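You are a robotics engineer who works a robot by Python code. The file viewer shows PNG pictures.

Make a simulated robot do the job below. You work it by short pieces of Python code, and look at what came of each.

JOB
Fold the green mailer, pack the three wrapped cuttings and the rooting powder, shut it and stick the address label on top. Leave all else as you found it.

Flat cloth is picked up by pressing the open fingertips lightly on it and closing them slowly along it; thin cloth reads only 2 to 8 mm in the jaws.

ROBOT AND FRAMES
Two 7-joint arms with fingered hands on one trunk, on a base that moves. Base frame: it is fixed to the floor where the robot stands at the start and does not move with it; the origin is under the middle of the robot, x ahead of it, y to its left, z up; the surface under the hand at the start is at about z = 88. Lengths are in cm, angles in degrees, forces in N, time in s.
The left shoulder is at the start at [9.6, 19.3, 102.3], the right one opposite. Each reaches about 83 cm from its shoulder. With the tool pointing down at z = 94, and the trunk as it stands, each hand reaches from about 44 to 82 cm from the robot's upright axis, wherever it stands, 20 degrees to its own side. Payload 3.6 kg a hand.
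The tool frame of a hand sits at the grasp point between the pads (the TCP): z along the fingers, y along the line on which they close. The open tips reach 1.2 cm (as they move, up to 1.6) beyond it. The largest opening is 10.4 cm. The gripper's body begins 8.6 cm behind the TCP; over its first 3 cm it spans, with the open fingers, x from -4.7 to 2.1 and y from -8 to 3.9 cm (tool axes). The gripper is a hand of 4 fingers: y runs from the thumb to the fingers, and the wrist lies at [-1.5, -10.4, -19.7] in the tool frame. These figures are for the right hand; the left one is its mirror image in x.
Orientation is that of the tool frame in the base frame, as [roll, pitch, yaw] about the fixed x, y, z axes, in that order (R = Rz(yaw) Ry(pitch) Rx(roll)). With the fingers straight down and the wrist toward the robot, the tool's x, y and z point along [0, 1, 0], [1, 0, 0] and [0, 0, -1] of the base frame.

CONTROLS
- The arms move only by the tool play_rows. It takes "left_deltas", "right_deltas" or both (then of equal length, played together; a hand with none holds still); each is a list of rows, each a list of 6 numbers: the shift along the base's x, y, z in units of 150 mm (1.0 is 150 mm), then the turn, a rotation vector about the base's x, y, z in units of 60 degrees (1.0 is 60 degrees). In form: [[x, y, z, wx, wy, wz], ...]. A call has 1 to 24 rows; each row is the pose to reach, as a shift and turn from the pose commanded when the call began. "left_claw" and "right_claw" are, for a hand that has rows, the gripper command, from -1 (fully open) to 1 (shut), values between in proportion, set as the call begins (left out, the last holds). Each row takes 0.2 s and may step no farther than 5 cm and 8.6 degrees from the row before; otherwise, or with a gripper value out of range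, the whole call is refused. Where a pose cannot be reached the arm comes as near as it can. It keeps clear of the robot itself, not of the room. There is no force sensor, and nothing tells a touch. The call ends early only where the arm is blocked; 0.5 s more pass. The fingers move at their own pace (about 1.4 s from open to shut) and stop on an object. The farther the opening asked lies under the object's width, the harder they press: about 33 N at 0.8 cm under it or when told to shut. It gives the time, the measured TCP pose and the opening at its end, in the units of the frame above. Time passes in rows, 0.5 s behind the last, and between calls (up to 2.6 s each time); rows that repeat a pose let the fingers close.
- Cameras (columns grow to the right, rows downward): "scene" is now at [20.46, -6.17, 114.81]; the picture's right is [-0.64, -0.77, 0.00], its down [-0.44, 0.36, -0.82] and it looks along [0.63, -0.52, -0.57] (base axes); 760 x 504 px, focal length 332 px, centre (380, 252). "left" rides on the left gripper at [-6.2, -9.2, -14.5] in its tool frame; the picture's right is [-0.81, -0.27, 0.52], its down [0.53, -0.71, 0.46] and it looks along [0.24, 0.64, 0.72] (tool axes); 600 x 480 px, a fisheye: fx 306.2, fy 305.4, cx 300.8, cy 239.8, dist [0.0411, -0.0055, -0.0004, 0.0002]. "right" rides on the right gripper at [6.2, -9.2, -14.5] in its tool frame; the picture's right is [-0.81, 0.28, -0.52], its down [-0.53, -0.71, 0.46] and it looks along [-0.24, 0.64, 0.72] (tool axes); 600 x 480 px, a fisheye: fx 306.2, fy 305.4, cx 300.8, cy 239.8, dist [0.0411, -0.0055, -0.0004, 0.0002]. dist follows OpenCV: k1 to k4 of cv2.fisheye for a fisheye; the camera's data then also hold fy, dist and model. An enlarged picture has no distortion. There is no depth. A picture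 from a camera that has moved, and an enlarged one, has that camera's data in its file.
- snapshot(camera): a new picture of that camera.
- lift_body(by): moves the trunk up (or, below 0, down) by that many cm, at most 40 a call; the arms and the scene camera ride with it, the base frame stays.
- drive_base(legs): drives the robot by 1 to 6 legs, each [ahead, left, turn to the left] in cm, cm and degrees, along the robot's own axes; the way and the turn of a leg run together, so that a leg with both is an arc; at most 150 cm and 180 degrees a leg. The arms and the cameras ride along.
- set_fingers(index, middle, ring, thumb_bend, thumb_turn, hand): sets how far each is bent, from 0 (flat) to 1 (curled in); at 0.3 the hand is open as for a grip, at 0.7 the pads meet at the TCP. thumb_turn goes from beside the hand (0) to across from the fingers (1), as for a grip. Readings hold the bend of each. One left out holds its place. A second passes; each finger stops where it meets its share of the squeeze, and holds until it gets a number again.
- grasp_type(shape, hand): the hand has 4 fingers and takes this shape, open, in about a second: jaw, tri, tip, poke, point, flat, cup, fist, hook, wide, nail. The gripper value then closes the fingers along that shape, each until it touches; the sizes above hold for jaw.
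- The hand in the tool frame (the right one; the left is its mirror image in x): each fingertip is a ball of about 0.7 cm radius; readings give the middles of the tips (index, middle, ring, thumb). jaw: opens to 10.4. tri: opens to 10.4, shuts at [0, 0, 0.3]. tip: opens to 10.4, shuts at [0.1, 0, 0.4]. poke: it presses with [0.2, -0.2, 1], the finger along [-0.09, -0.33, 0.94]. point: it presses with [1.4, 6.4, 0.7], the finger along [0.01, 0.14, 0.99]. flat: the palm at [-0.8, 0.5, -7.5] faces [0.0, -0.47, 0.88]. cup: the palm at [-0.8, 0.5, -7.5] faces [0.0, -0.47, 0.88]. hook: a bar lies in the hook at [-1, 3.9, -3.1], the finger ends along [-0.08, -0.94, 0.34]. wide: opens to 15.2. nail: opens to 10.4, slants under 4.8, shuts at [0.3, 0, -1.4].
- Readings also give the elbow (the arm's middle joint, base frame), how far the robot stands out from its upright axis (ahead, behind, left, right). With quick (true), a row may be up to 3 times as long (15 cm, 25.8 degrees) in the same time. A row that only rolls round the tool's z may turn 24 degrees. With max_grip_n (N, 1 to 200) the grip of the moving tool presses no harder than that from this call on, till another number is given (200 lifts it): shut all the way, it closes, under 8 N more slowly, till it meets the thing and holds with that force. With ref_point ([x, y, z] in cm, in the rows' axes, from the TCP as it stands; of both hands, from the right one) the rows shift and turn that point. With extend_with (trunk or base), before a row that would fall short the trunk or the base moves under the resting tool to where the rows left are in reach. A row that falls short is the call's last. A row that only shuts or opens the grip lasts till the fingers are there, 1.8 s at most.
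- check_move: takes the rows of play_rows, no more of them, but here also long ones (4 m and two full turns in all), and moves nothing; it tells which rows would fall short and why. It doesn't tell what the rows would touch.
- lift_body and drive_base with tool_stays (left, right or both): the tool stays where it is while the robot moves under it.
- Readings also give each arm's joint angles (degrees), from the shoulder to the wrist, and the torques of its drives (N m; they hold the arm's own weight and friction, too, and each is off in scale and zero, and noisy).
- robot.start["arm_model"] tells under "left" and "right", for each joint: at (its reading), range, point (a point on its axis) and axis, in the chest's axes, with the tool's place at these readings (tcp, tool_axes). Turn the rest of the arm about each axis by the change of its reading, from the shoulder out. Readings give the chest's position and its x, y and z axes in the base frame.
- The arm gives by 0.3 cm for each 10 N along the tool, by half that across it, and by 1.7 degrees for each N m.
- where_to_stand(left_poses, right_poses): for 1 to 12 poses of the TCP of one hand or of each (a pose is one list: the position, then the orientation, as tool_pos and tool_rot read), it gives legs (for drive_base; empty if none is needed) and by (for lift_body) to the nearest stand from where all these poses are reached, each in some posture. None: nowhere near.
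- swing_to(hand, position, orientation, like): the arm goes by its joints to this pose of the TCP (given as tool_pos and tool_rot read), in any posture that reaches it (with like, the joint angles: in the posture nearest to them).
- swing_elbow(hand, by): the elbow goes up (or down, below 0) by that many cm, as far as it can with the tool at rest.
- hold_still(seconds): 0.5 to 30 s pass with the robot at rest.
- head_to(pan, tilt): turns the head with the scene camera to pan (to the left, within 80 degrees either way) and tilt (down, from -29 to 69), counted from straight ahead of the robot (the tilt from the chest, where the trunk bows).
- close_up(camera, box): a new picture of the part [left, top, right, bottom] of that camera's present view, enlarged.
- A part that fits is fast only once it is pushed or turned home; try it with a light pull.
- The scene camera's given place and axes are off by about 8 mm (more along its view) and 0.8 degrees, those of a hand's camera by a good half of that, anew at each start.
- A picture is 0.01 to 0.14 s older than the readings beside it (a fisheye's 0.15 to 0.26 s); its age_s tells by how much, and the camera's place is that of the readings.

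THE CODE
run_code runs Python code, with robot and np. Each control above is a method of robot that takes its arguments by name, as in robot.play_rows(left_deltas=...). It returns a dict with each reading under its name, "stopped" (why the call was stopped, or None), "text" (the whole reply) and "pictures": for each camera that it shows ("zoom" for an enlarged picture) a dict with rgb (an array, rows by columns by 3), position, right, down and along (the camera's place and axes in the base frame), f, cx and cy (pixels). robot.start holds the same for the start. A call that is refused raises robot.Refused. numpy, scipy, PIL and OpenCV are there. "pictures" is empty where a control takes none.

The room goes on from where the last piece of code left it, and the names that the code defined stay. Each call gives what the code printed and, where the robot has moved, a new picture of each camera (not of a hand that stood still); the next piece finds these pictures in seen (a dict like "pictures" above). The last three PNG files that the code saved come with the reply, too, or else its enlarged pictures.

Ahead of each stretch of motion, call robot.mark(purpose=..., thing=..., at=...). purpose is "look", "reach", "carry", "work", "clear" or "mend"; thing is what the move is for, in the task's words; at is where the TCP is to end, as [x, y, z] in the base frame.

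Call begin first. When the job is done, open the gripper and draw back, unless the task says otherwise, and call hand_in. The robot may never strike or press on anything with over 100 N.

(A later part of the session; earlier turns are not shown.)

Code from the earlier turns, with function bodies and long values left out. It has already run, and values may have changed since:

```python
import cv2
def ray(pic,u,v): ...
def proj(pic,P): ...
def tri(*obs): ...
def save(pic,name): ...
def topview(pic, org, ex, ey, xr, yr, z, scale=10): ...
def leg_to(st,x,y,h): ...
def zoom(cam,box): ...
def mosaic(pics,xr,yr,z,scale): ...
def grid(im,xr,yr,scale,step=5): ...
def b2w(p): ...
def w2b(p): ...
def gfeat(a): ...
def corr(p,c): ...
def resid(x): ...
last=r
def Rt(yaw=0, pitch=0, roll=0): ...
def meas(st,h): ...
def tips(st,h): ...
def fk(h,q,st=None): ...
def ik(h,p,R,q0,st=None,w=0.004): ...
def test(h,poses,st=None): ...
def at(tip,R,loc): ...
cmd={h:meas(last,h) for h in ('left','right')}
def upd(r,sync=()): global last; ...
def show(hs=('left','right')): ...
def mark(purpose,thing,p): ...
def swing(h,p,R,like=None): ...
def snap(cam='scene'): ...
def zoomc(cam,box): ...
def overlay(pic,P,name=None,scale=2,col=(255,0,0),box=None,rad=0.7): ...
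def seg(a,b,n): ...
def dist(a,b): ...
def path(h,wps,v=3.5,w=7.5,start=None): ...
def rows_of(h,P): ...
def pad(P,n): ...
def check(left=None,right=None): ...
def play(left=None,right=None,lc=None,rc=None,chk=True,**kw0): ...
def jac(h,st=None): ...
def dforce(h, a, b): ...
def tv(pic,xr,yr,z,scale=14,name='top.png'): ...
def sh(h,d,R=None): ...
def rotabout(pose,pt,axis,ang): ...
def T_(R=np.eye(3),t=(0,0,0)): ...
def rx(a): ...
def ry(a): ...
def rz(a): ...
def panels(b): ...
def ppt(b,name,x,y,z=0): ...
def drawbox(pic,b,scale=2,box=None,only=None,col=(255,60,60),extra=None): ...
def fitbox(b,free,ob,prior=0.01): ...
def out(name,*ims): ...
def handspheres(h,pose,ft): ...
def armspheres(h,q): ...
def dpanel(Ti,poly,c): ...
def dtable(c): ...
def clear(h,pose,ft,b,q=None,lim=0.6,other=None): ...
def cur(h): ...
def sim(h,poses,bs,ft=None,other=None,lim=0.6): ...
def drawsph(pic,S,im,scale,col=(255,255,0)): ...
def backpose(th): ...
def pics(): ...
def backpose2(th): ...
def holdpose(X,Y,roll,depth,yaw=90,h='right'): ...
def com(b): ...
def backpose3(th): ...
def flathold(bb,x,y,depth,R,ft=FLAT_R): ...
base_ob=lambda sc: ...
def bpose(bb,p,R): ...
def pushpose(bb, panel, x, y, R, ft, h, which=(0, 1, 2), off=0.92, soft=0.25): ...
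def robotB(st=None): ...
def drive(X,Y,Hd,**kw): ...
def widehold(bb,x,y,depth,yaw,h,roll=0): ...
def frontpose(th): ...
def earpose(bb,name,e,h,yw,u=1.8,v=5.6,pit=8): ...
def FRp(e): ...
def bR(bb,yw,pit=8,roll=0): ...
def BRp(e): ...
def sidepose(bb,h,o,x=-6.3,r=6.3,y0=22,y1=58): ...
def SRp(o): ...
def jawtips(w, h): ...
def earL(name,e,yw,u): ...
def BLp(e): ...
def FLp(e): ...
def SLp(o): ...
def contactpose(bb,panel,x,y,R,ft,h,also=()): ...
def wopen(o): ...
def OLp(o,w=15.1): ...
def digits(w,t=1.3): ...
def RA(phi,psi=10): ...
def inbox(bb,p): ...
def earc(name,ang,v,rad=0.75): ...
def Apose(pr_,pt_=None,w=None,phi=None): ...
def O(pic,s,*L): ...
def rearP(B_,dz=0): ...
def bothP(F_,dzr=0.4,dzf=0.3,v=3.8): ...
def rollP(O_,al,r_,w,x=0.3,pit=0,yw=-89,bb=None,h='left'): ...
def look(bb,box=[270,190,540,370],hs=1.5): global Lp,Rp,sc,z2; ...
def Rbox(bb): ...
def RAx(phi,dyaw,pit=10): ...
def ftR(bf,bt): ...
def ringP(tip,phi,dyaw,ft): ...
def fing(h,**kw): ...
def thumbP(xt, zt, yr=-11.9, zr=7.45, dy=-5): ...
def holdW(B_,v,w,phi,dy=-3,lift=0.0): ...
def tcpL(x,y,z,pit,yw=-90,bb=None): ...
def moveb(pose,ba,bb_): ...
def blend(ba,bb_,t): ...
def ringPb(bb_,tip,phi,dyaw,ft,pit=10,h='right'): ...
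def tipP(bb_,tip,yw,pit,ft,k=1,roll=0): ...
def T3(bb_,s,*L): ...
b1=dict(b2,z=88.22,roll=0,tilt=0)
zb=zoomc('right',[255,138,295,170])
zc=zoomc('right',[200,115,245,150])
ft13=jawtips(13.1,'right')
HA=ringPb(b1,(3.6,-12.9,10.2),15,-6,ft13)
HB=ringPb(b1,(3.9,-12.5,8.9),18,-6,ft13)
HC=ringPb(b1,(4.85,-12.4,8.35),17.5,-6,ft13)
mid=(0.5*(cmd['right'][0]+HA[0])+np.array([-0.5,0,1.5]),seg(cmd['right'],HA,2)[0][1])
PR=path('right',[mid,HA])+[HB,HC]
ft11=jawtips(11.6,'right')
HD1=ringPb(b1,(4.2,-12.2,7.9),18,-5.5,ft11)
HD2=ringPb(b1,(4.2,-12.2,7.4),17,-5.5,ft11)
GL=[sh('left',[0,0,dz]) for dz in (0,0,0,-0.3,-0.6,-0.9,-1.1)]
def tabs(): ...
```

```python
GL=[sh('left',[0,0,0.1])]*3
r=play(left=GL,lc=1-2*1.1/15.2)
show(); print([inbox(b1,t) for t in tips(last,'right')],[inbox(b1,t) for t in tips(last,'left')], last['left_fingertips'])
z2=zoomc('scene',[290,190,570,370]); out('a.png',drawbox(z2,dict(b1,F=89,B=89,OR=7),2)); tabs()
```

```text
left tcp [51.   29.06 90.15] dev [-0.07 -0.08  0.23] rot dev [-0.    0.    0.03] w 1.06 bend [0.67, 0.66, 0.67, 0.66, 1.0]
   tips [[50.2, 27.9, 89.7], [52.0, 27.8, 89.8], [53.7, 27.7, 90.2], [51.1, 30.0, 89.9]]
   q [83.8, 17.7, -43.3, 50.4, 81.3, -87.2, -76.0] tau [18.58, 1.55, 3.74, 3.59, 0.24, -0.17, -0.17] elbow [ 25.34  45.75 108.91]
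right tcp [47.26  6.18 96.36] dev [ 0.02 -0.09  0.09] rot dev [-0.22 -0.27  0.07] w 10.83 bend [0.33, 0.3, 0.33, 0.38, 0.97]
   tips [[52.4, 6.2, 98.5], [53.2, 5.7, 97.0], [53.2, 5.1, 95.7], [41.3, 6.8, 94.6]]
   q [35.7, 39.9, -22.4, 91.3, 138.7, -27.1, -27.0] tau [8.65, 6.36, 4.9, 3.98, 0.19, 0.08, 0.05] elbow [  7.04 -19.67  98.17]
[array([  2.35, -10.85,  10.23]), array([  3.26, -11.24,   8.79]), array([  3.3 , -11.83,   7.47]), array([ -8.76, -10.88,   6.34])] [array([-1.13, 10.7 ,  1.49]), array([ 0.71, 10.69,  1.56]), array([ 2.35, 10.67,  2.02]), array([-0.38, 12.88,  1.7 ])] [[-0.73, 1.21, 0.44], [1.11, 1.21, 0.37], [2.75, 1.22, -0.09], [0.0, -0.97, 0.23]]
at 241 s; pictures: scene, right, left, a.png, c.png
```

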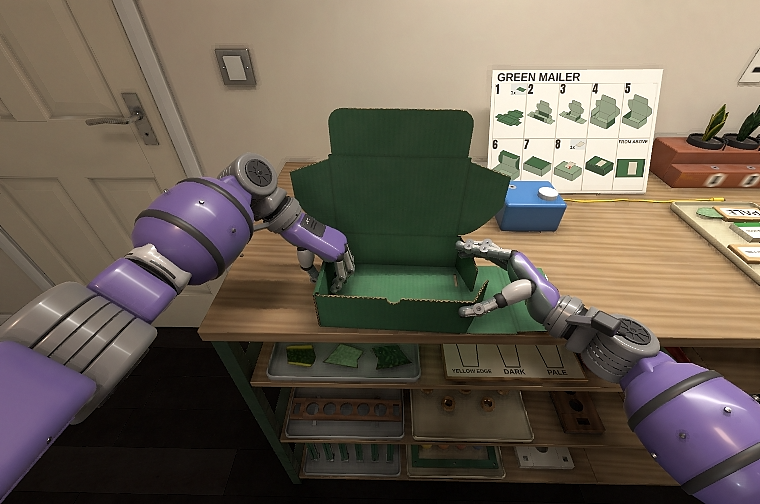

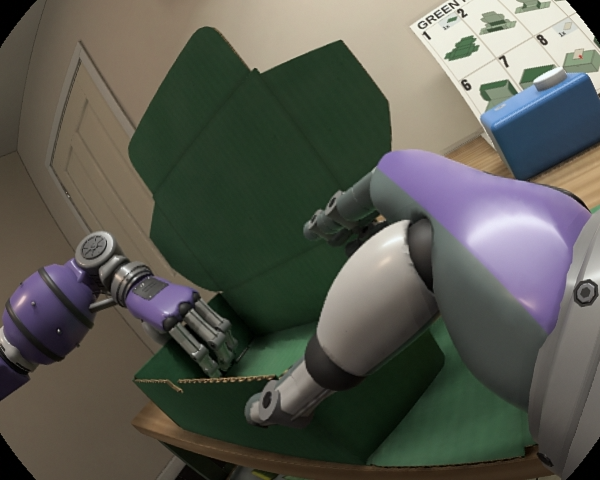

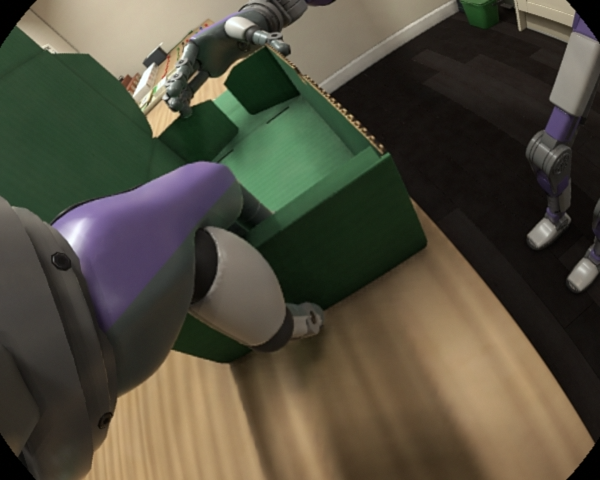

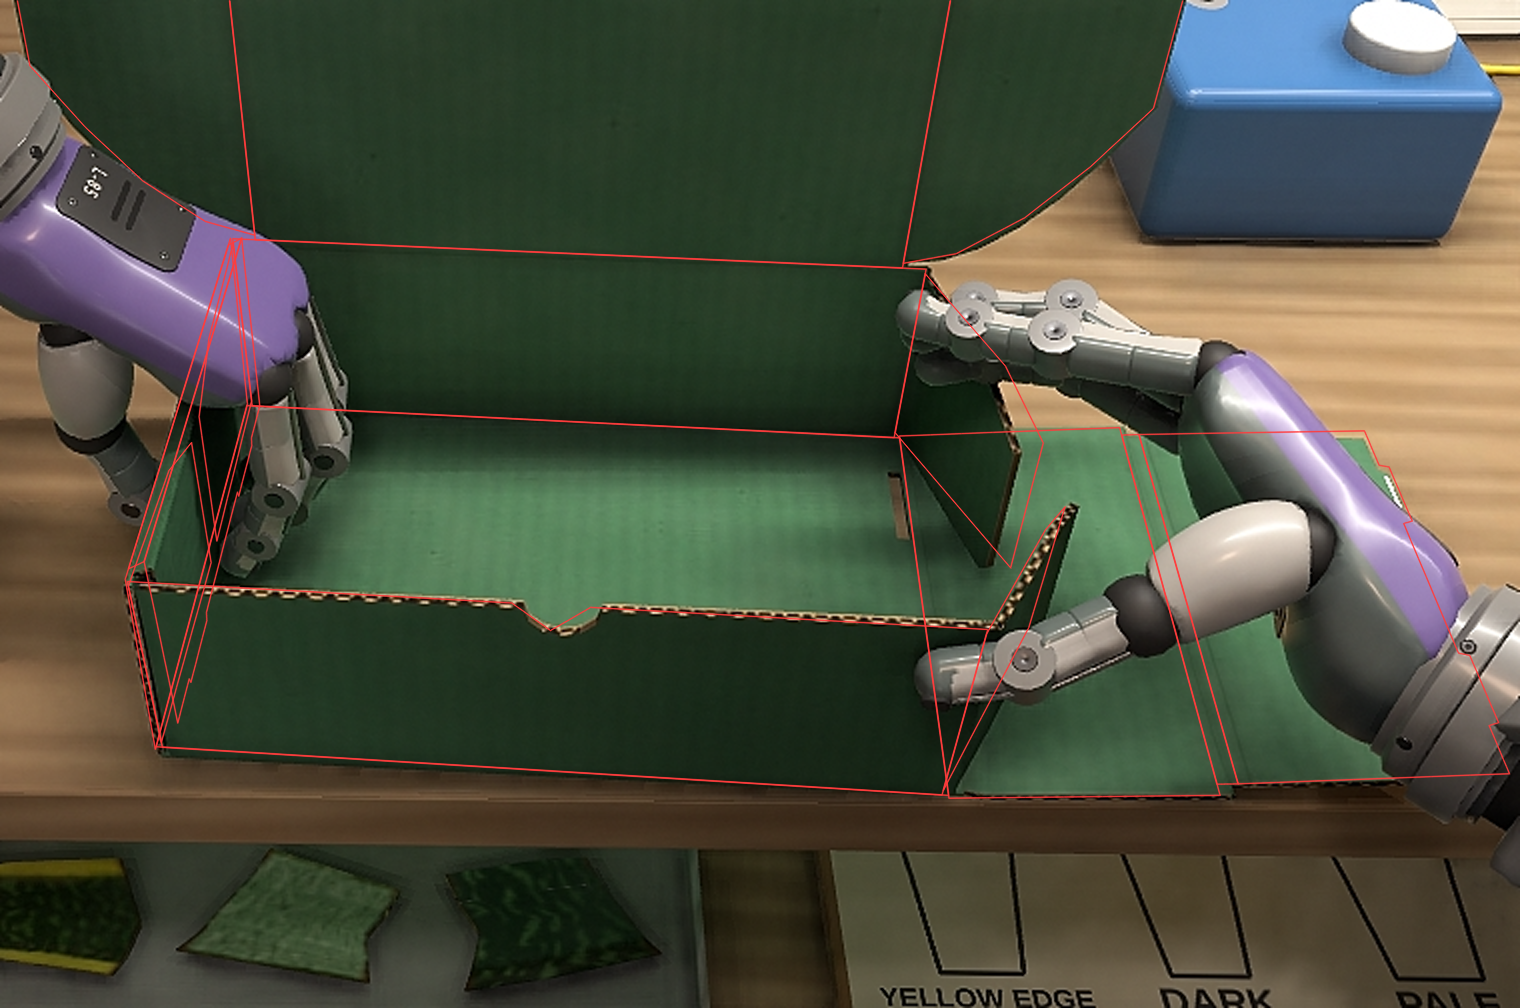

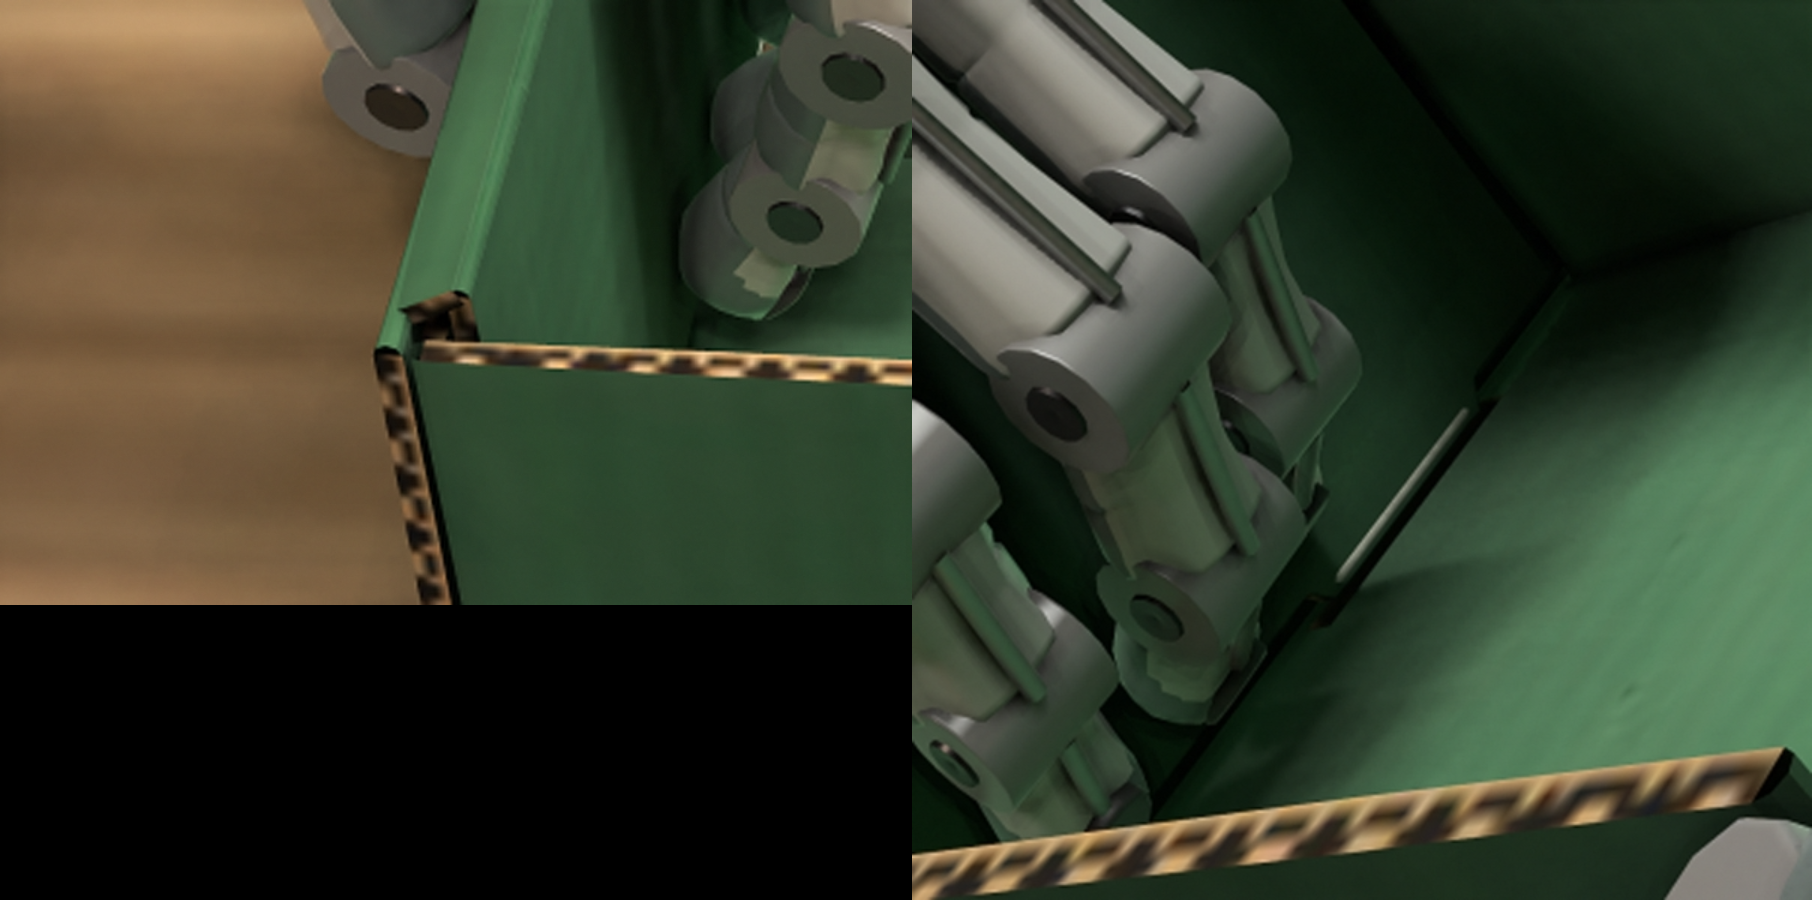

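```python
GL=[sh('left',[0,-0.12,0.0]),sh('left',[0,-0.25,0.0]),sh('left',[0,-0.25,0.0])]
r=play(left=GL,lc=1-2*1.6/15.2)
show(); print([inbox(b1,t) for t in tips(last,'right')],[inbox(b1,t) for t in tips(last,'left')], last['left_fingertips'])
z2=zoomc('scene',[290,190,570,370]); out('a.png',drawbox(z2,dict(b1,F=89,B=89,OR=7),2)); tabs()
```

```text
left tcp [51.01 29.07 89.96] dev [-0.05  0.18  0.04] rot dev [-0.    0.    0.13] w 1.66 bend [0.67, 0.66, 0.66, 0.65, 1.0]
   tips [[50.3, 27.8, 89.7], [52.0, 27.7, 89.7], [53.6, 27.6, 90.0], [51.1, 30.1, 89.8]]
   q [83.7, 17.6, -43.4, 50.4, 81.1, -87.1, -75.8] tau [19.31, -0.17, 4.24, 4.64, 1.15, 0.13, -0.14] elbow [ 25.08  45.86 108.77]
right tcp [47.25  6.2  96.33] dev [ 0.02 -0.07  0.06] rot dev [-0.22 -0.27  0.17] w 10.51 bend [0.33, 0.3, 0.33, 0.34, 0.97]
   tips [[52.3, 6.2, 98.4], [53.2, 5.8, 97.0], [53.3, 5.2, 95.6], [41.3, 6.8, 94.5]]
   q [35.7, 39.9, -22.4, 91.3, 138.7, -27.2, -27.0] tau [9.02, 6.32, 4.96, 4.16, 0.22, -0.02, 0.04] elbow [  7.04 -19.67  98.17]
[array([  2.34, -10.83,  10.2 ]), array([  3.26, -11.22,   8.76]), array([  3.33, -11.79,   7.35]), array([ -8.76, -10.87,   6.31])] [array([-1.01, 10.62,  1.49]), array([ 0.7 , 10.63,  1.46]), array([ 2.28, 10.58,  1.79]), array([-0.36, 12.93,  1.57])] [[-0.63, 1.31, 0.25], [1.08, 1.29, 0.28], [2.66, 1.33, -0.05], [0.01, -1.01, 0.17]]
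at 243 s; pictures: scene, left, a.png, c.png
```

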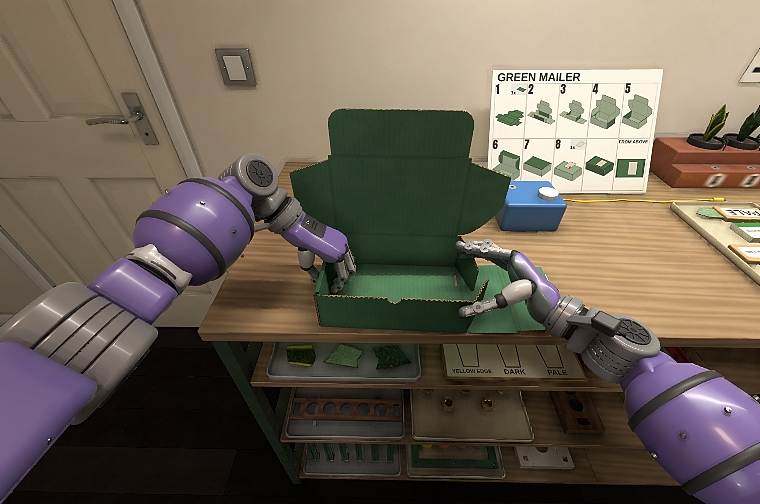

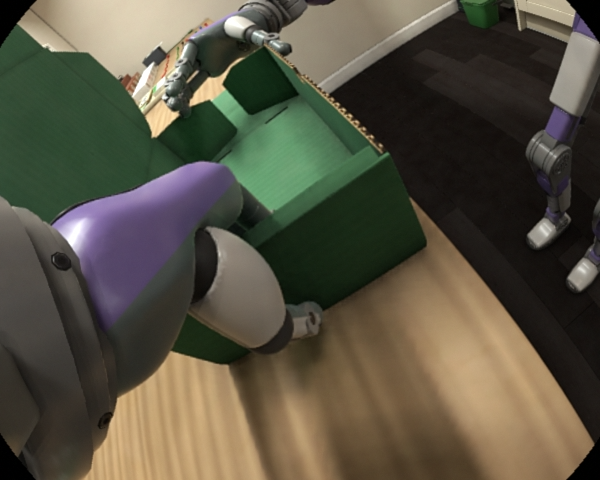

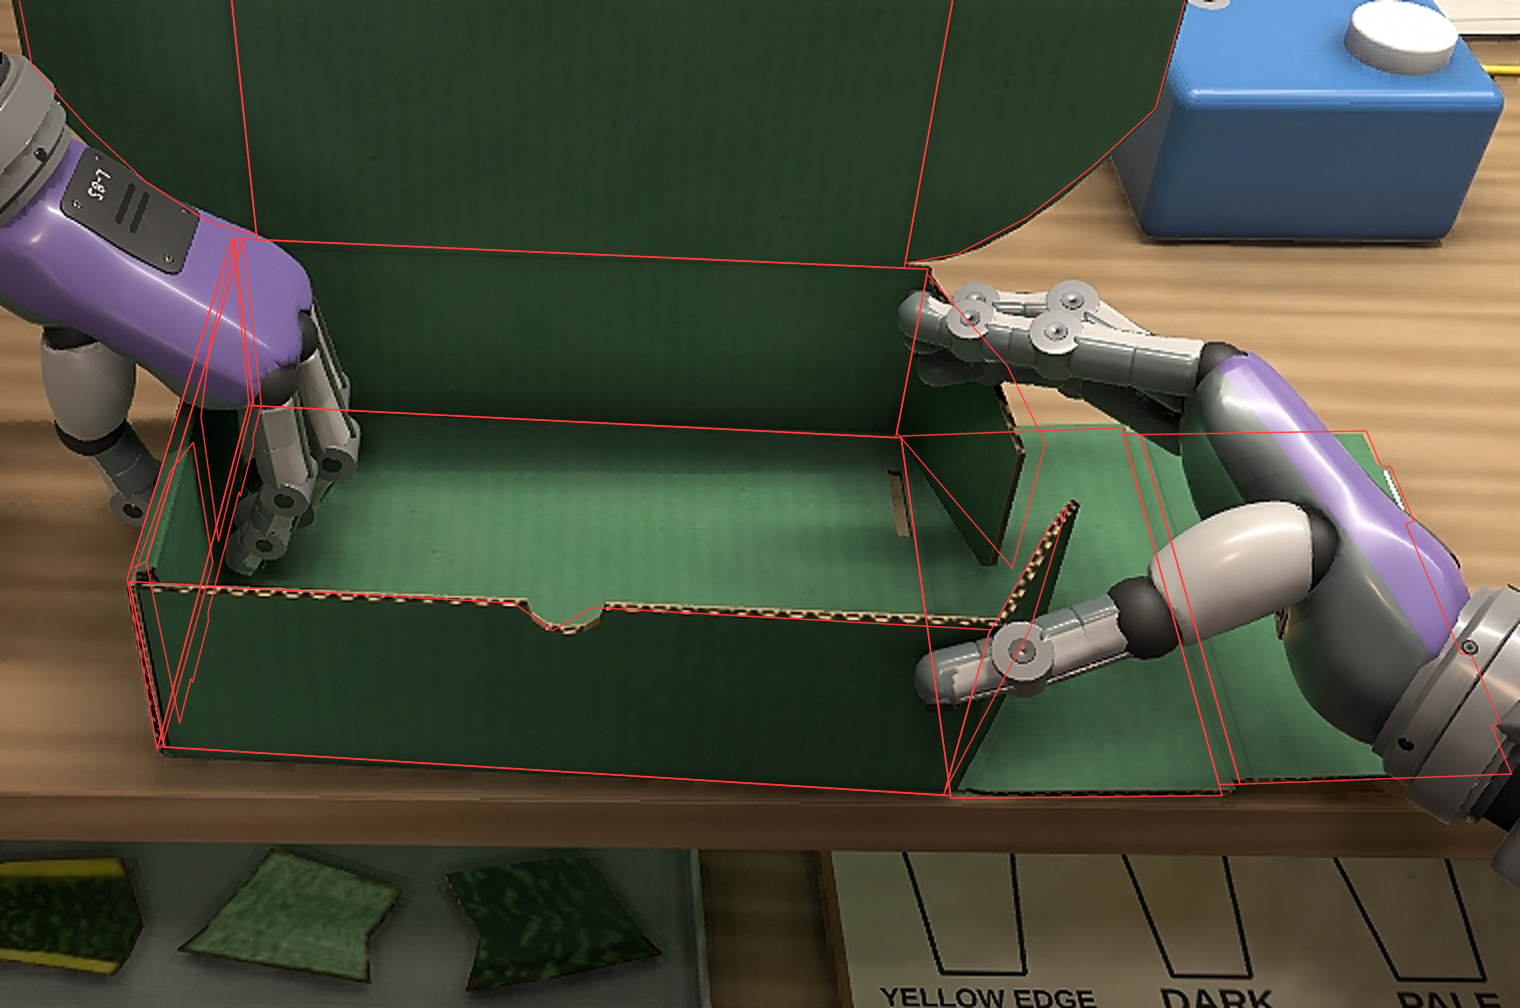

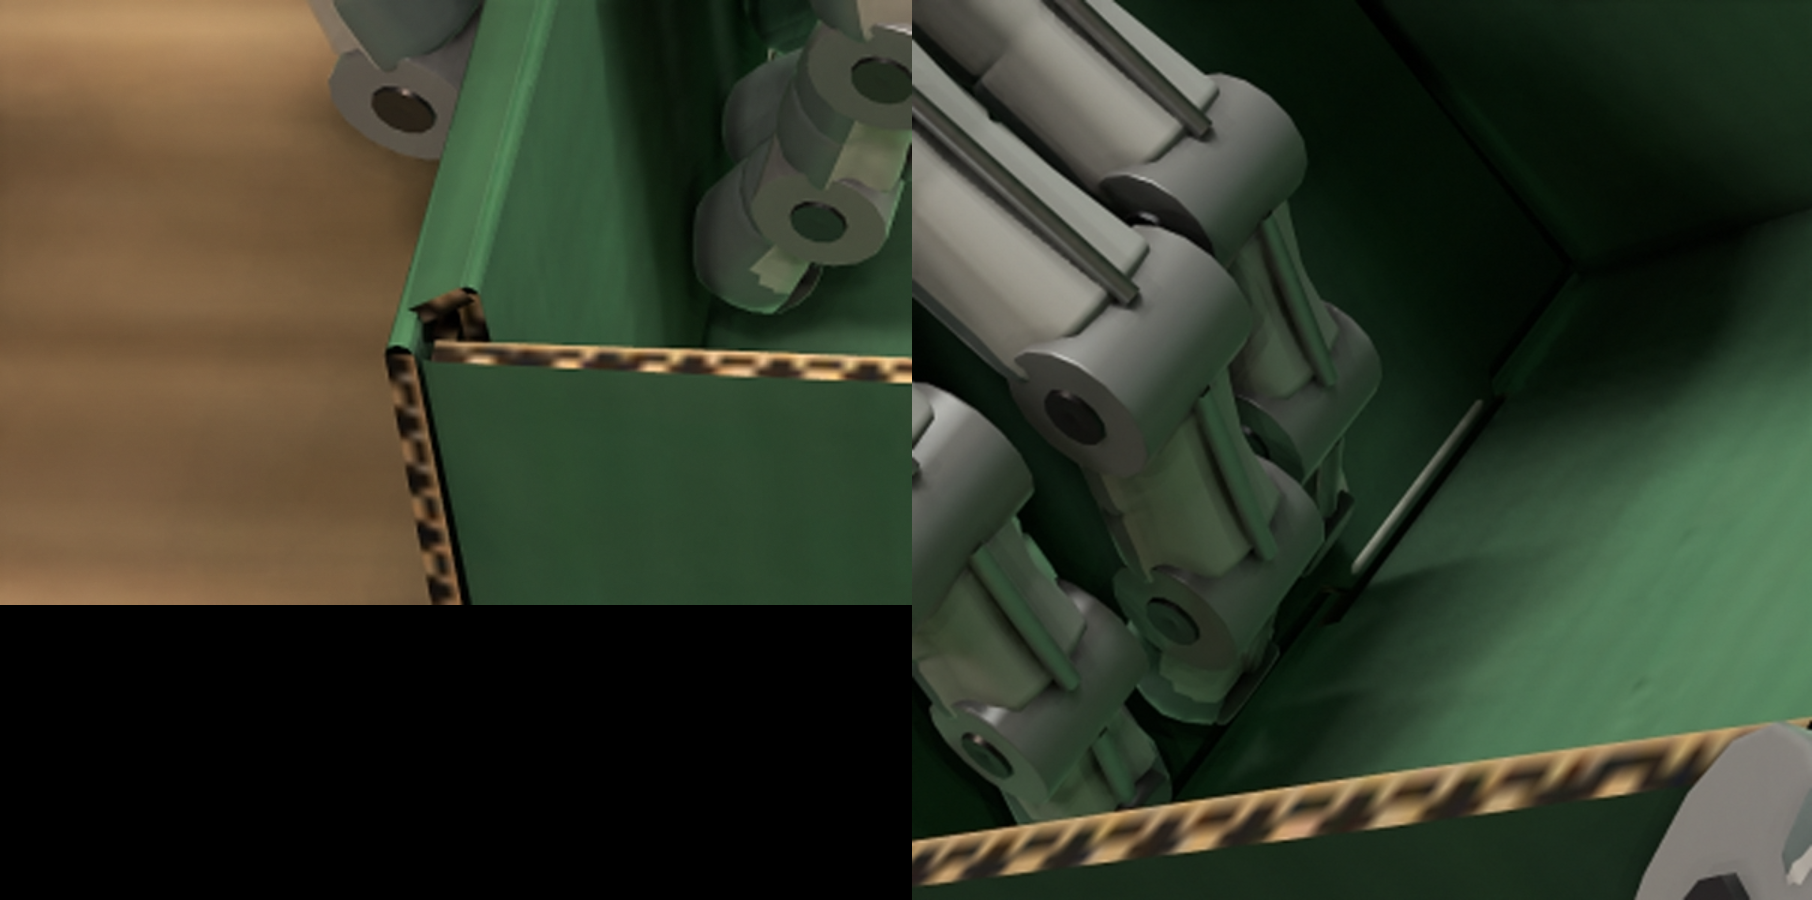

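```python
GL=[sh('left',[0,-0.05,0.15]),sh('left',[0,-0.1,0.3]),sh('left',[0,-0.15,0.4])]
r=play(left=GL,lc=1-2*2.4/15.2)
show(); print([inbox(b1,t) for t in tips(last,'right')],[inbox(b1,t) for t in tips(last,'left')], last['left_fingertips'])
z2=zoomc('scene',[290,190,570,370]); out('a.png',drawbox(z2,dict(b1,F=89,B=89,OR=7),2)); tabs()
```

```text
left tcp [50.92 28.74 90.43] dev [-0.14  0.01  0.11] rot dev [-0.1   0.01  0.13] w 2.26 bend [0.63, 0.62, 0.63, 0.62, 1.0]
   tips [[50.2, 26.9, 90.2], [51.9, 27.0, 90.1], [53.5, 27.0, 90.5], [51.0, 30.2, 90.2]]
   q [83.8, 17.6, -43.3, 51.2, 81.2, -87.3, -75.0] tau [19.8, 1.59, 4.17, 4.04, 0.6, -0.1, -0.11] elbow [ 25.08  45.86 108.77]
right tcp [47.27  6.15 96.32] dev [ 0.03 -0.12  0.05] rot dev [-0.22 -0.27  0.07] w 10.51 bend [0.33, 0.3, 0.33, 0.34, 0.97]
   tips [[52.4, 6.1, 98.4], [53.3, 5.7, 97.0], [53.3, 5.1, 95.6], [41.3, 6.8, 94.5]]
   q [35.7, 40.0, -22.4, 91.3, 138.7, -27.2, -27.0] tau [8.94, 5.77, 4.8, 4.17, 0.19, 0.0, 0.02] elbow [  7.04 -19.67  98.17]
[array([  2.36, -10.89,  10.19]), array([  3.28, -11.28,   8.75]), array([  3.34, -11.85,   7.34]), array([ -8.75, -10.91,   6.3 ])] [array([-1.01,  9.71,  1.96]), array([0.66, 9.88, 1.87]), array([ 2.22, 10.06,  2.24]), array([-0.42, 13.06,  2.02])] [[-0.56, 1.88, 0.25], [1.11, 1.7, 0.34], [2.67, 1.52, -0.03], [0.02, -1.47, 0.19]]
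at 244 s; pictures: scene, left, a.png, c.png
```

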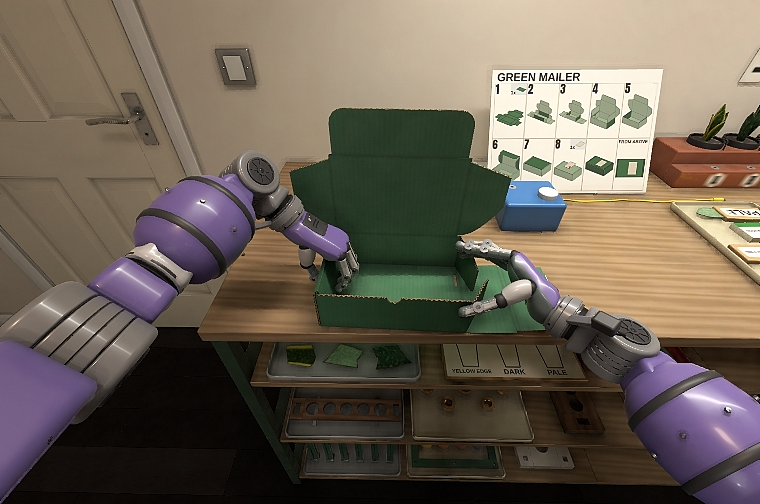

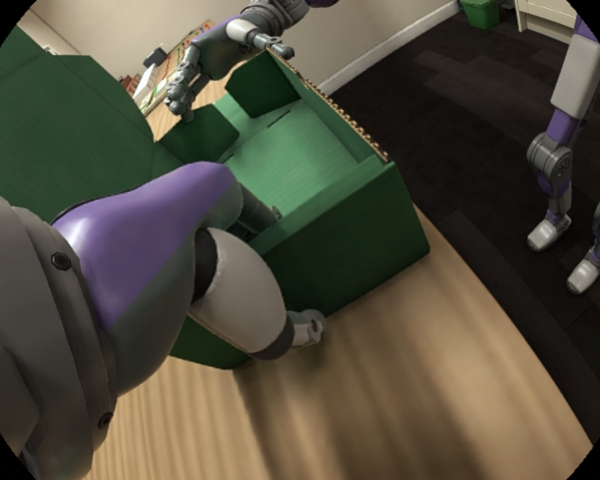

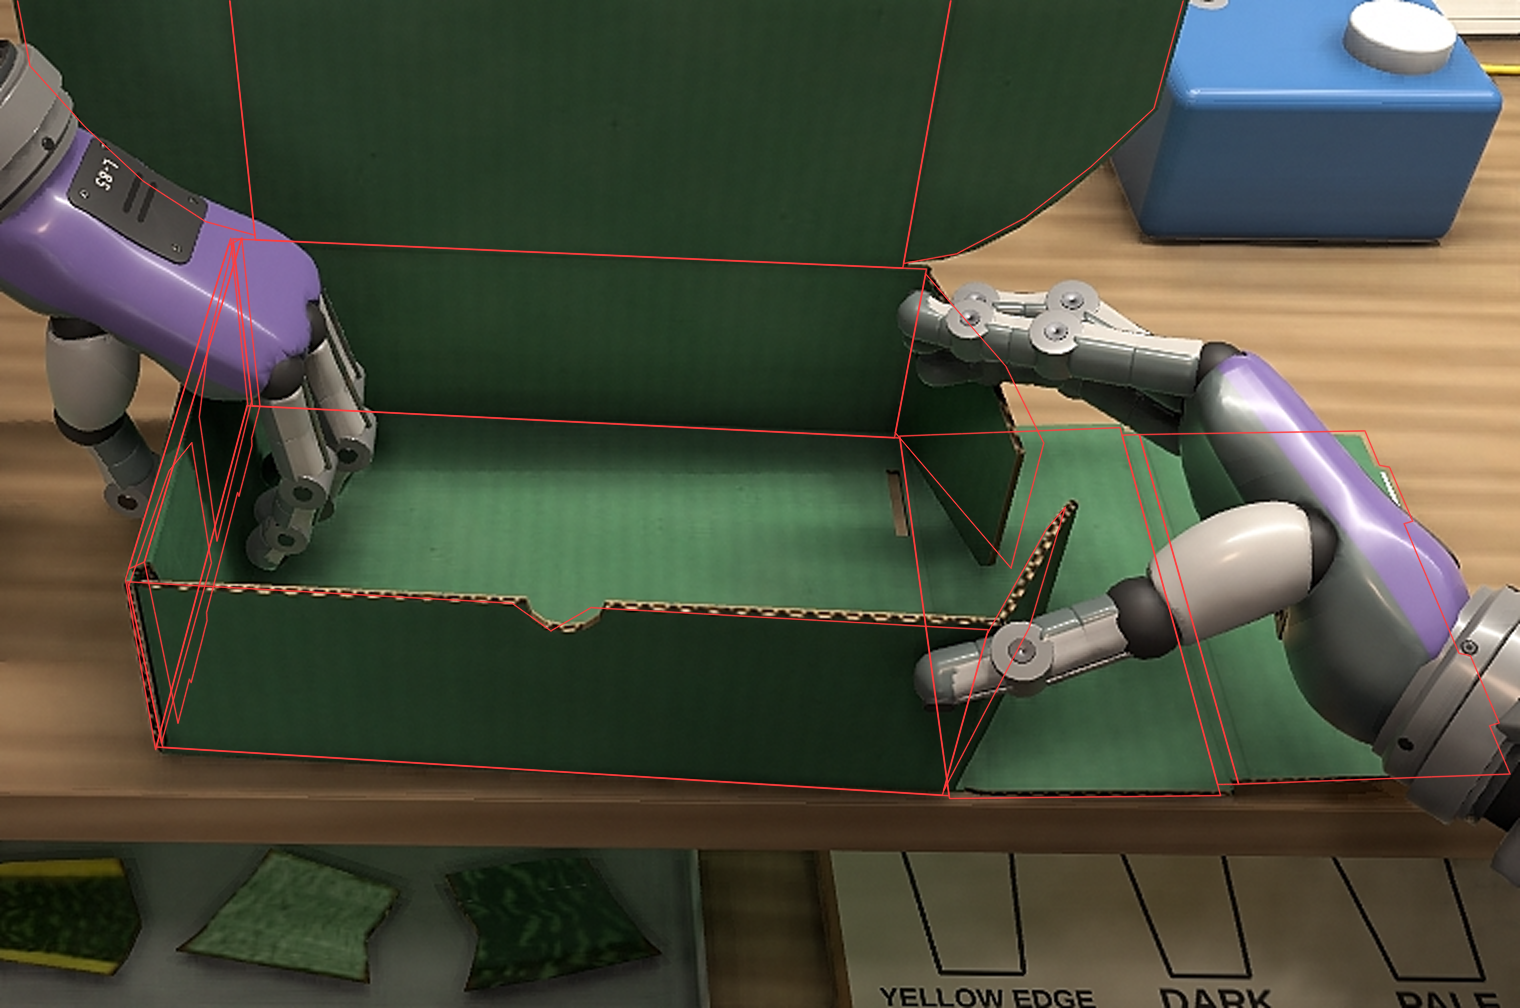

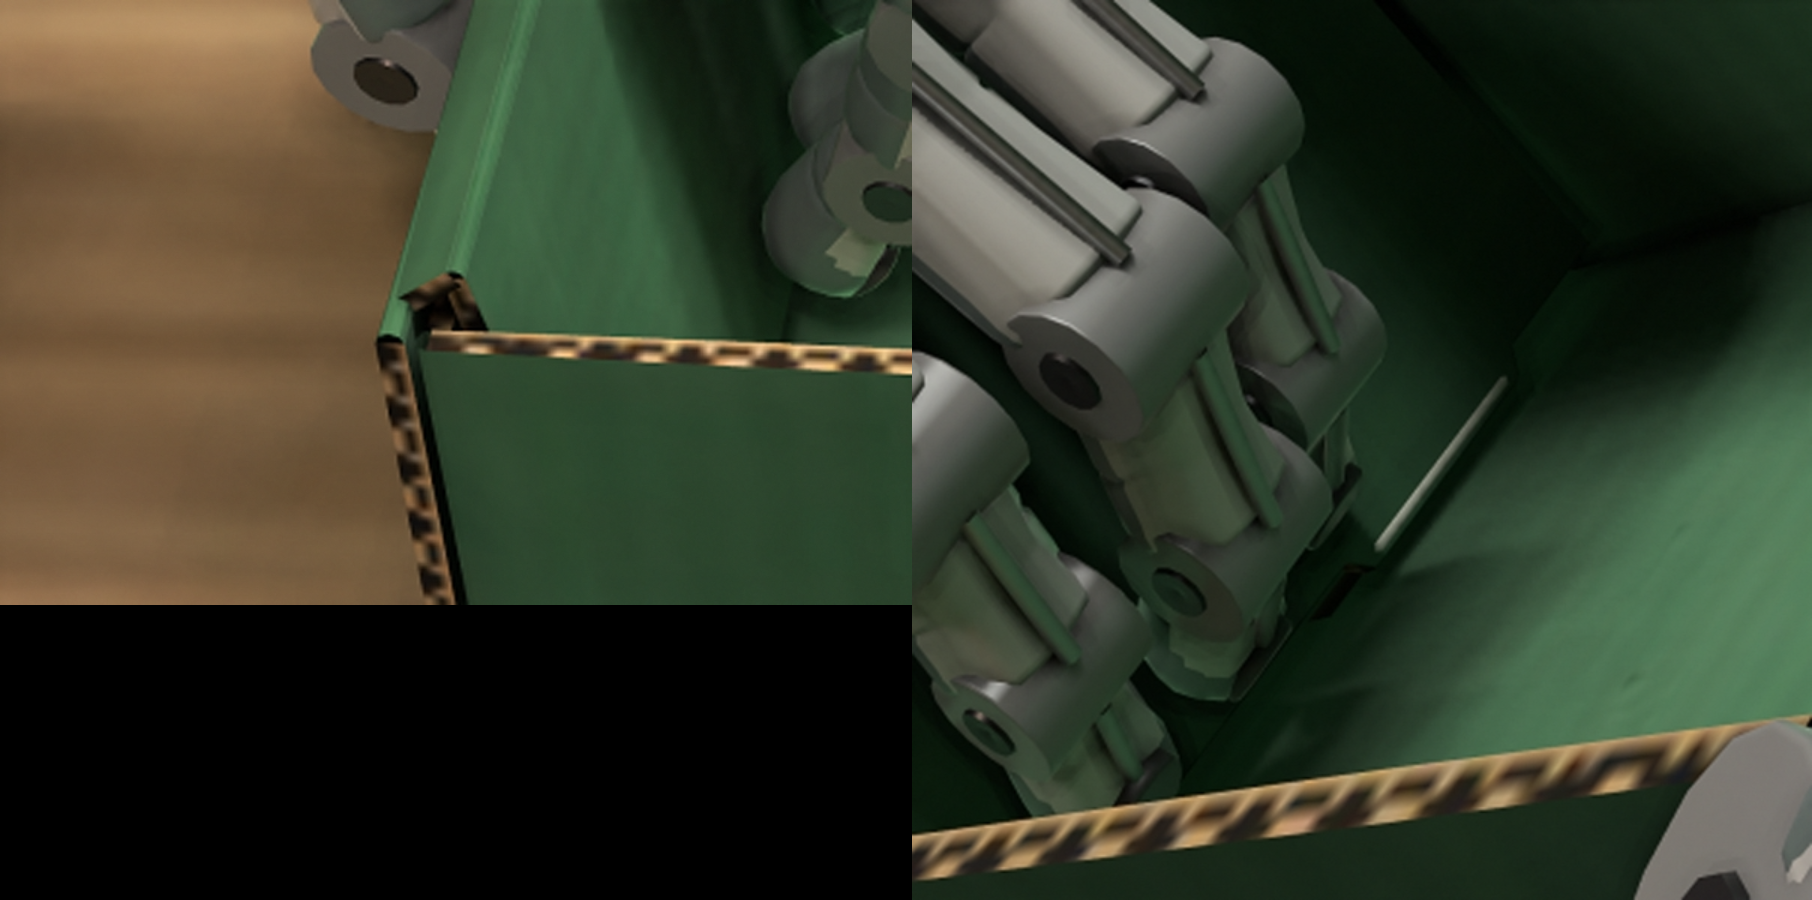

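```python
za=zoomc('scene',[295,215,375,305]); zb=zoomc('right',[130,265,250,385]); zc=zoomc('left',[150,150,340,340])
out('a.png',cv2.resize(za['rgb'],None,fx=2,fy=2))
out('b.png',cv2.resize(zb['rgb'],None,fx=1.5,fy=1.5),cv2.resize(zc['rgb'],None,fx=1.5,fy=1.5))
```

```text
at 244 s; pictures: a.png, b.png
```

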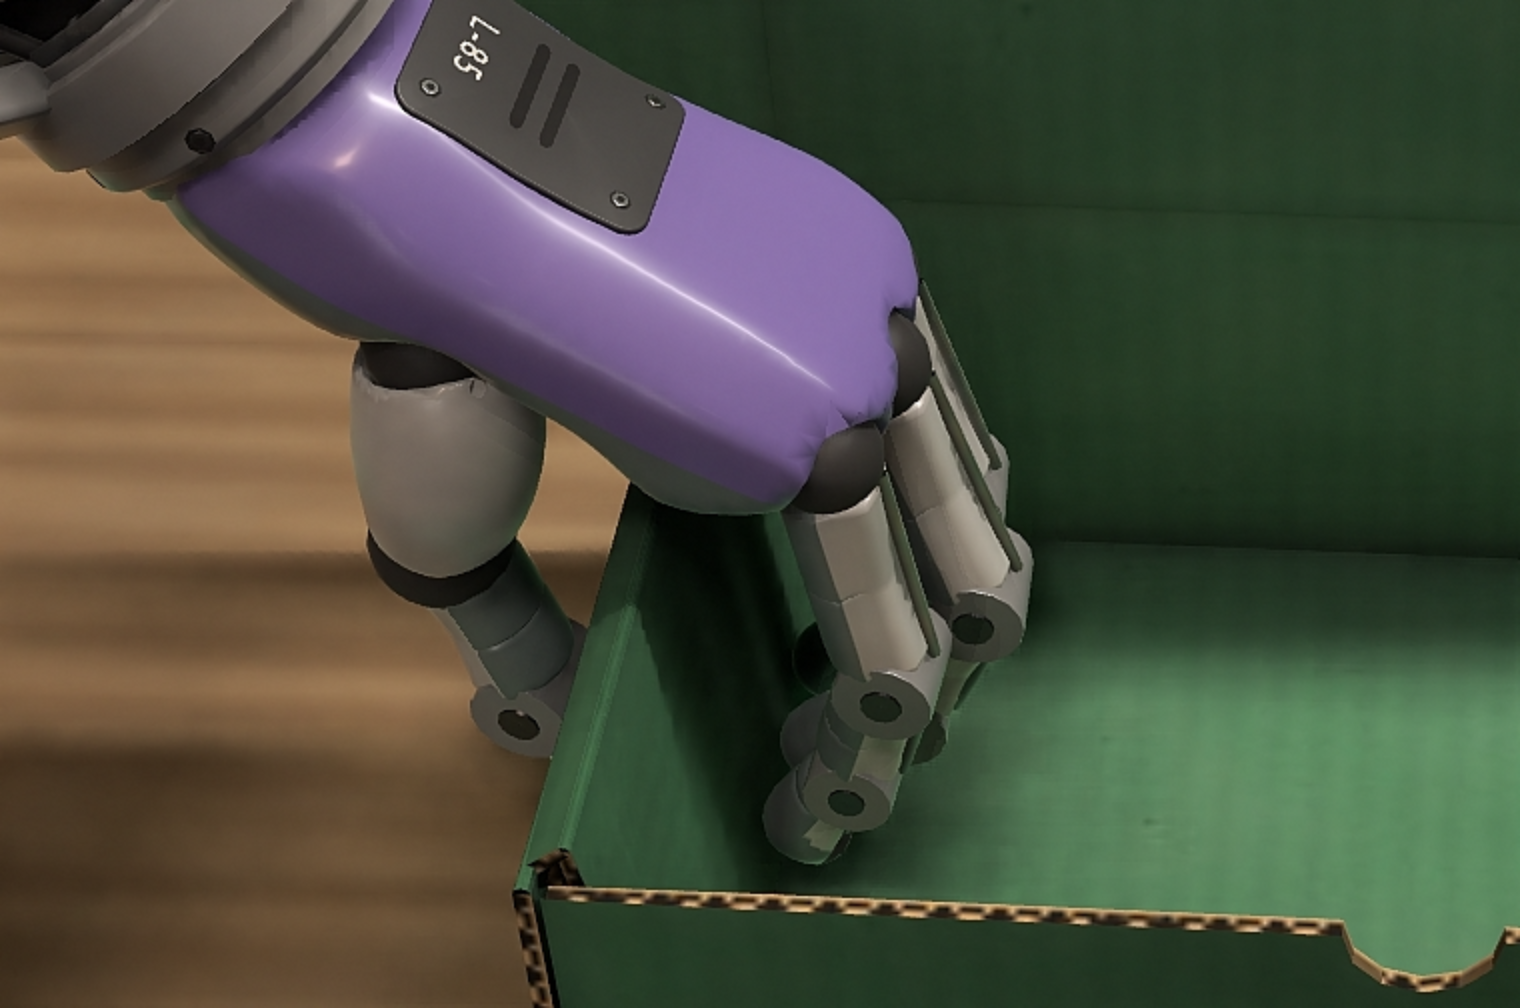

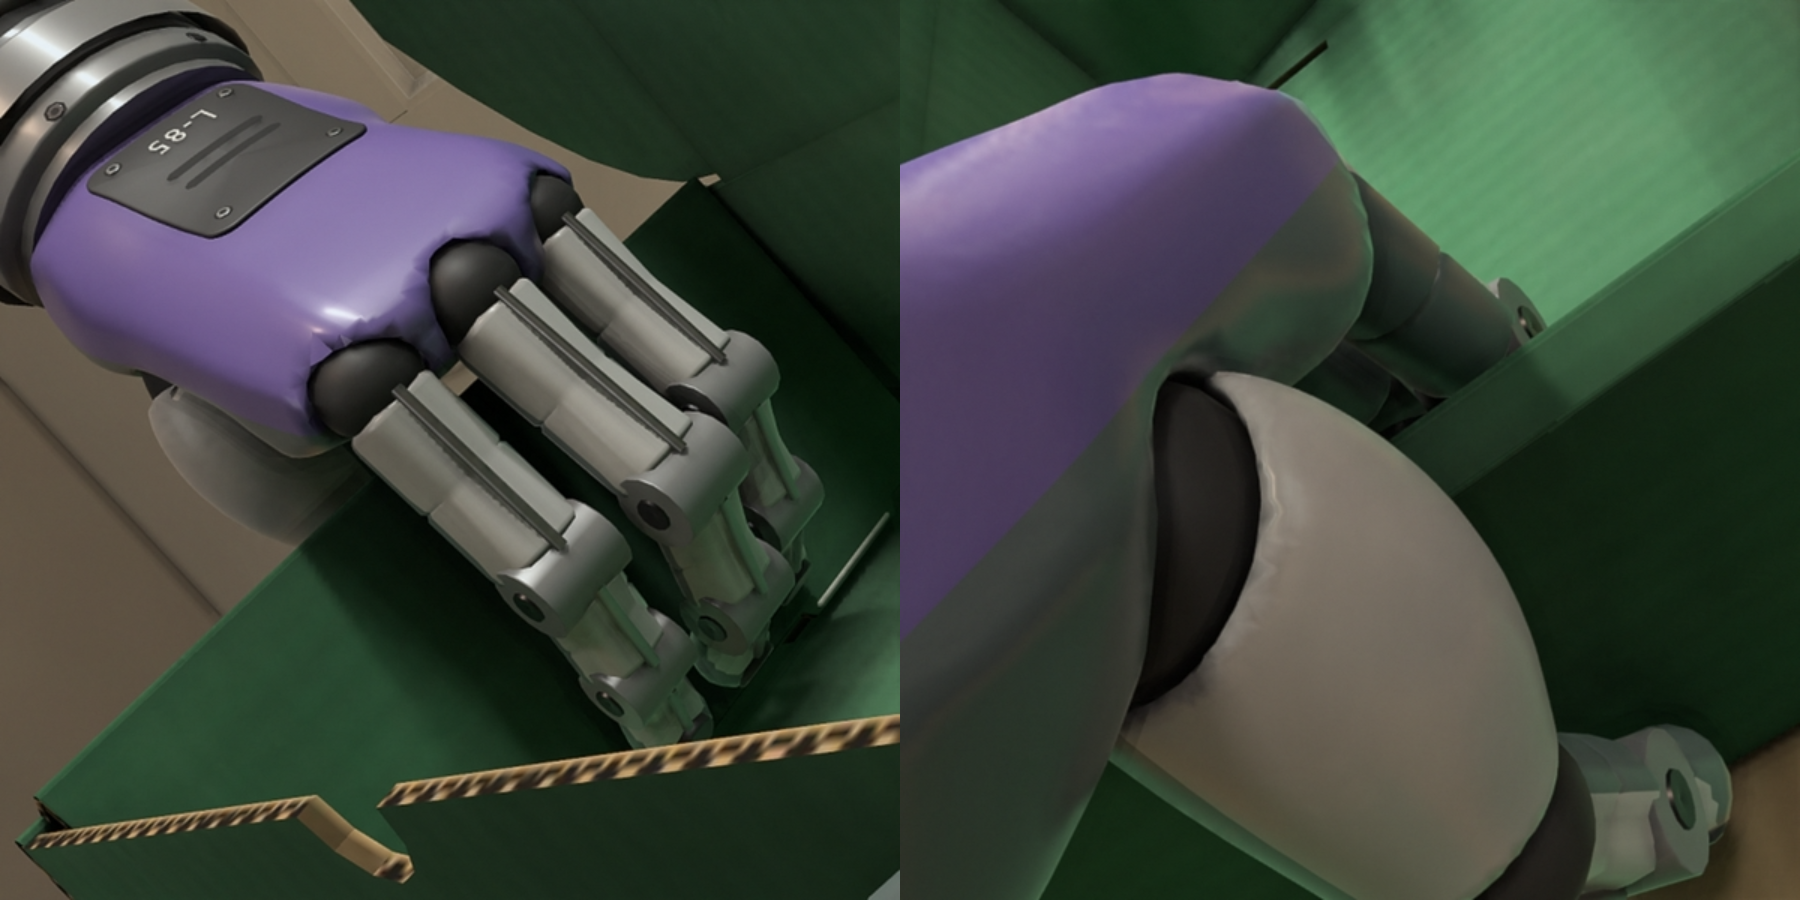

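```python
pl,Rl_=meas(last,'left')
def TT(*L):
    p,res=tri(*L); return (w2b(p)-pl)@Rl_,np.round(res,2)
print('idx MCP',TT((za,828/2,458/2),(zb,367/1.5,390/1.5)))
print('mid MCP',TT((za,878/2,355/2),(zb,480/1.5,293/1.5)))
print('idx PIP face',TT((za,880/2,707/2),(zb,524/1.5,604/1.5),(zc,625/1.5,322/1.5)))
print('idx DIP face',TT((za,846/2,802/2),(zb,606/1.5,699/1.5)))
print('mid PIP face',TT((za,973/2,629/2),(zb,652/1.5,513/1.5)))
print('th IP face',TT((za,518/2,723/2),(zc,780/1.5,798/1.5)))
# palm silhouette from the scene camera, cut with the plane tool x=-1.3
def cut(pic,u,v,xt):
    o,d=ray(pic,u,v); o=w2b(o); d=w2b(np.array(d))-w2b(np.zeros(3)); o=(o-pl)@Rl_; d=d@Rl_; t=(xt-o[0])/d[0]; return o+t*d
for u,v in ((560,420),(600,455),(640,490),(690,512),(750,513),(785,510)): print([cut(za,u/2,v/2,xt) for xt in (-1.6,-1.0)])
for u,v in ((1370,270),(1340,345),(1295,385)): print([cut(zc,(u-900)/1.5,v/1.5,xt) for xt in (-1.3,-0.5)])
```

```text
idx MCP (array([-1.04,  2.97, -7.72]), array([0.12, 0.12]))
mid MCP (array([ 1.28,  3.31, -7.73]), array([0.15, 0.15]))
idx PIP face (array([-1.62,  3.5 , -3.35]), array([0.03, 0.1 , 0.09]))
idx DIP face (array([-1.47,  2.78, -0.98]), array([0.04, 0.04]))
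mid PIP face (array([ 0.37,  4.65, -3.09]), array([0.06, 0.06]))
th IP face (array([-0.71, -2.55, -1.61]), array([0.01, 0.01]))
[array([-1.6 , -0.7 , -8.85]), array([-1.  , -0.91, -8.32])]
[array([-1.6 , -0.2 , -8.22]), array([-1.  , -0.4 , -7.68])]
[array([-1.6 ,  0.31, -7.57]), array([-1.  ,  0.12, -7.02])]
[array([-1.6 ,  1.01, -7.19]), array([-1.  ,  0.82, -6.63])]
[array([-1.6 ,  1.9 , -7.23]), array([-1.  ,  1.73, -6.67])]
[array([-1.6 ,  2.43, -7.32]), array([-1.  ,  2.26, -6.77])]
[array([-1.3 ,  2.03, -6.6 ]), array([-0.5 ,  3.93, -5.19])]
[array([-1.3 ,  0.2 , -7.47]), array([-0.5 ,  1.78, -6.21])]
[array([-1.3 , -0.87, -8.27]), array([-0.5 ,  0.51, -7.15])]
at 244 s; pictures: none, as the robot has not moved
```

```python
ftp=np.array([[-0.6,1.2,0.35],[1.1,1.2,0.35],[2.75,1.2,-0.05],[0,-1.0,0.2]])
def pinL(y,z,pit,x=0.7): return tipP(b1,(x,y,z),-90,pit,ftp)
GL=[pinL(10.45,2.0,4),pinL(10.65,1.9,8),pinL(10.7,1.8,11),pinL(10.7,1.75,11),pinL(10.7,1.7,11),pinL(10.7,1.2,11),pinL(10.7,0.7,11),pinL(10.7,0.35,11)]
print([inbox(b1,GL[-1][0]+GL[-1][1]@t) for t in ftp])
mark('work','left side wall of the mailer (pinch the inner wall out, palm presses its top down)',GL[-1][0])
r=play(left=GL,lc=1-2*1.0/15.2)
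show(); print([inbox(b1,t) for t in tips(last,'right')],[inbox(b1,t) for t in tips(last,'left')], last['left_fingertips'])
z2=zoomc('scene',[290,190,570,370]); out('a.png',drawbox(z2,dict(b1,F=89,B=89,OR=7),2)); tabs()
```

```text
[array([-1.  , 10.7 ,  0.35]), array([ 0.7 , 10.7 ,  0.35]), array([ 2.35, 10.78,  0.74]), array([-0.4 , 12.89,  0.08])]
left tcp [51.04 29.15 89.23] dev [0.05 0.06 0.55] rot dev [-0.32 -0.28 -0.03] w 1.45 bend [0.67, 0.67, 0.66, 0.65, 1.0]
   tips [[50.4, 27.9, 89.2], [52.1, 27.8, 89.2], [53.7, 27.7, 89.6], [51.2, 29.9, 89.0]]
   q [81.4, 17.4, -37.3, 43.6, 87.8, -86.8, -84.8] tau [14.61, -0.49, 1.34, 3.74, 0.21, 0.11, -0.12] elbow [ 24.68  46.1  107.79]
right tcp [47.27  6.29 96.45] dev [0.03 0.02 0.18] rot dev [-0.22 -0.27  0.07] w 10.87 bend [0.31, 0.29, 0.3, 0.38, 0.98]
   tips [[52.6, 6.2, 98.6], [53.6, 5.6, 97.2], [53.6, 5.1, 95.8], [41.4, 6.9, 94.7]]
   q [35.7, 39.9, -22.4, 91.2, 138.7, -27.2, -27.0] tau [9.06, 5.78, 5.07, 4.11, 0.22, 0.01, 0.02] elbow [  7.04 -19.67  98.17]
[array([  2.56, -10.86,  10.37]), array([  3.61, -11.34,   8.95]), array([  3.68, -11.88,   7.57]), array([ -8.63, -10.79,   6.43])] [array([-0.9 , 10.68,  0.95]), array([ 0.77, 10.69,  1.01]), array([ 2.35, 10.73,  1.39]), array([-0.28, 12.72,  0.76])] [[-0.55, 1.29, 0.32], [1.12, 1.29, 0.26], [2.7, 1.32, -0.11], [0.07, -0.75, 0.11]]
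at 246 s; pictures: scene, right, left, a.png, c.png
```

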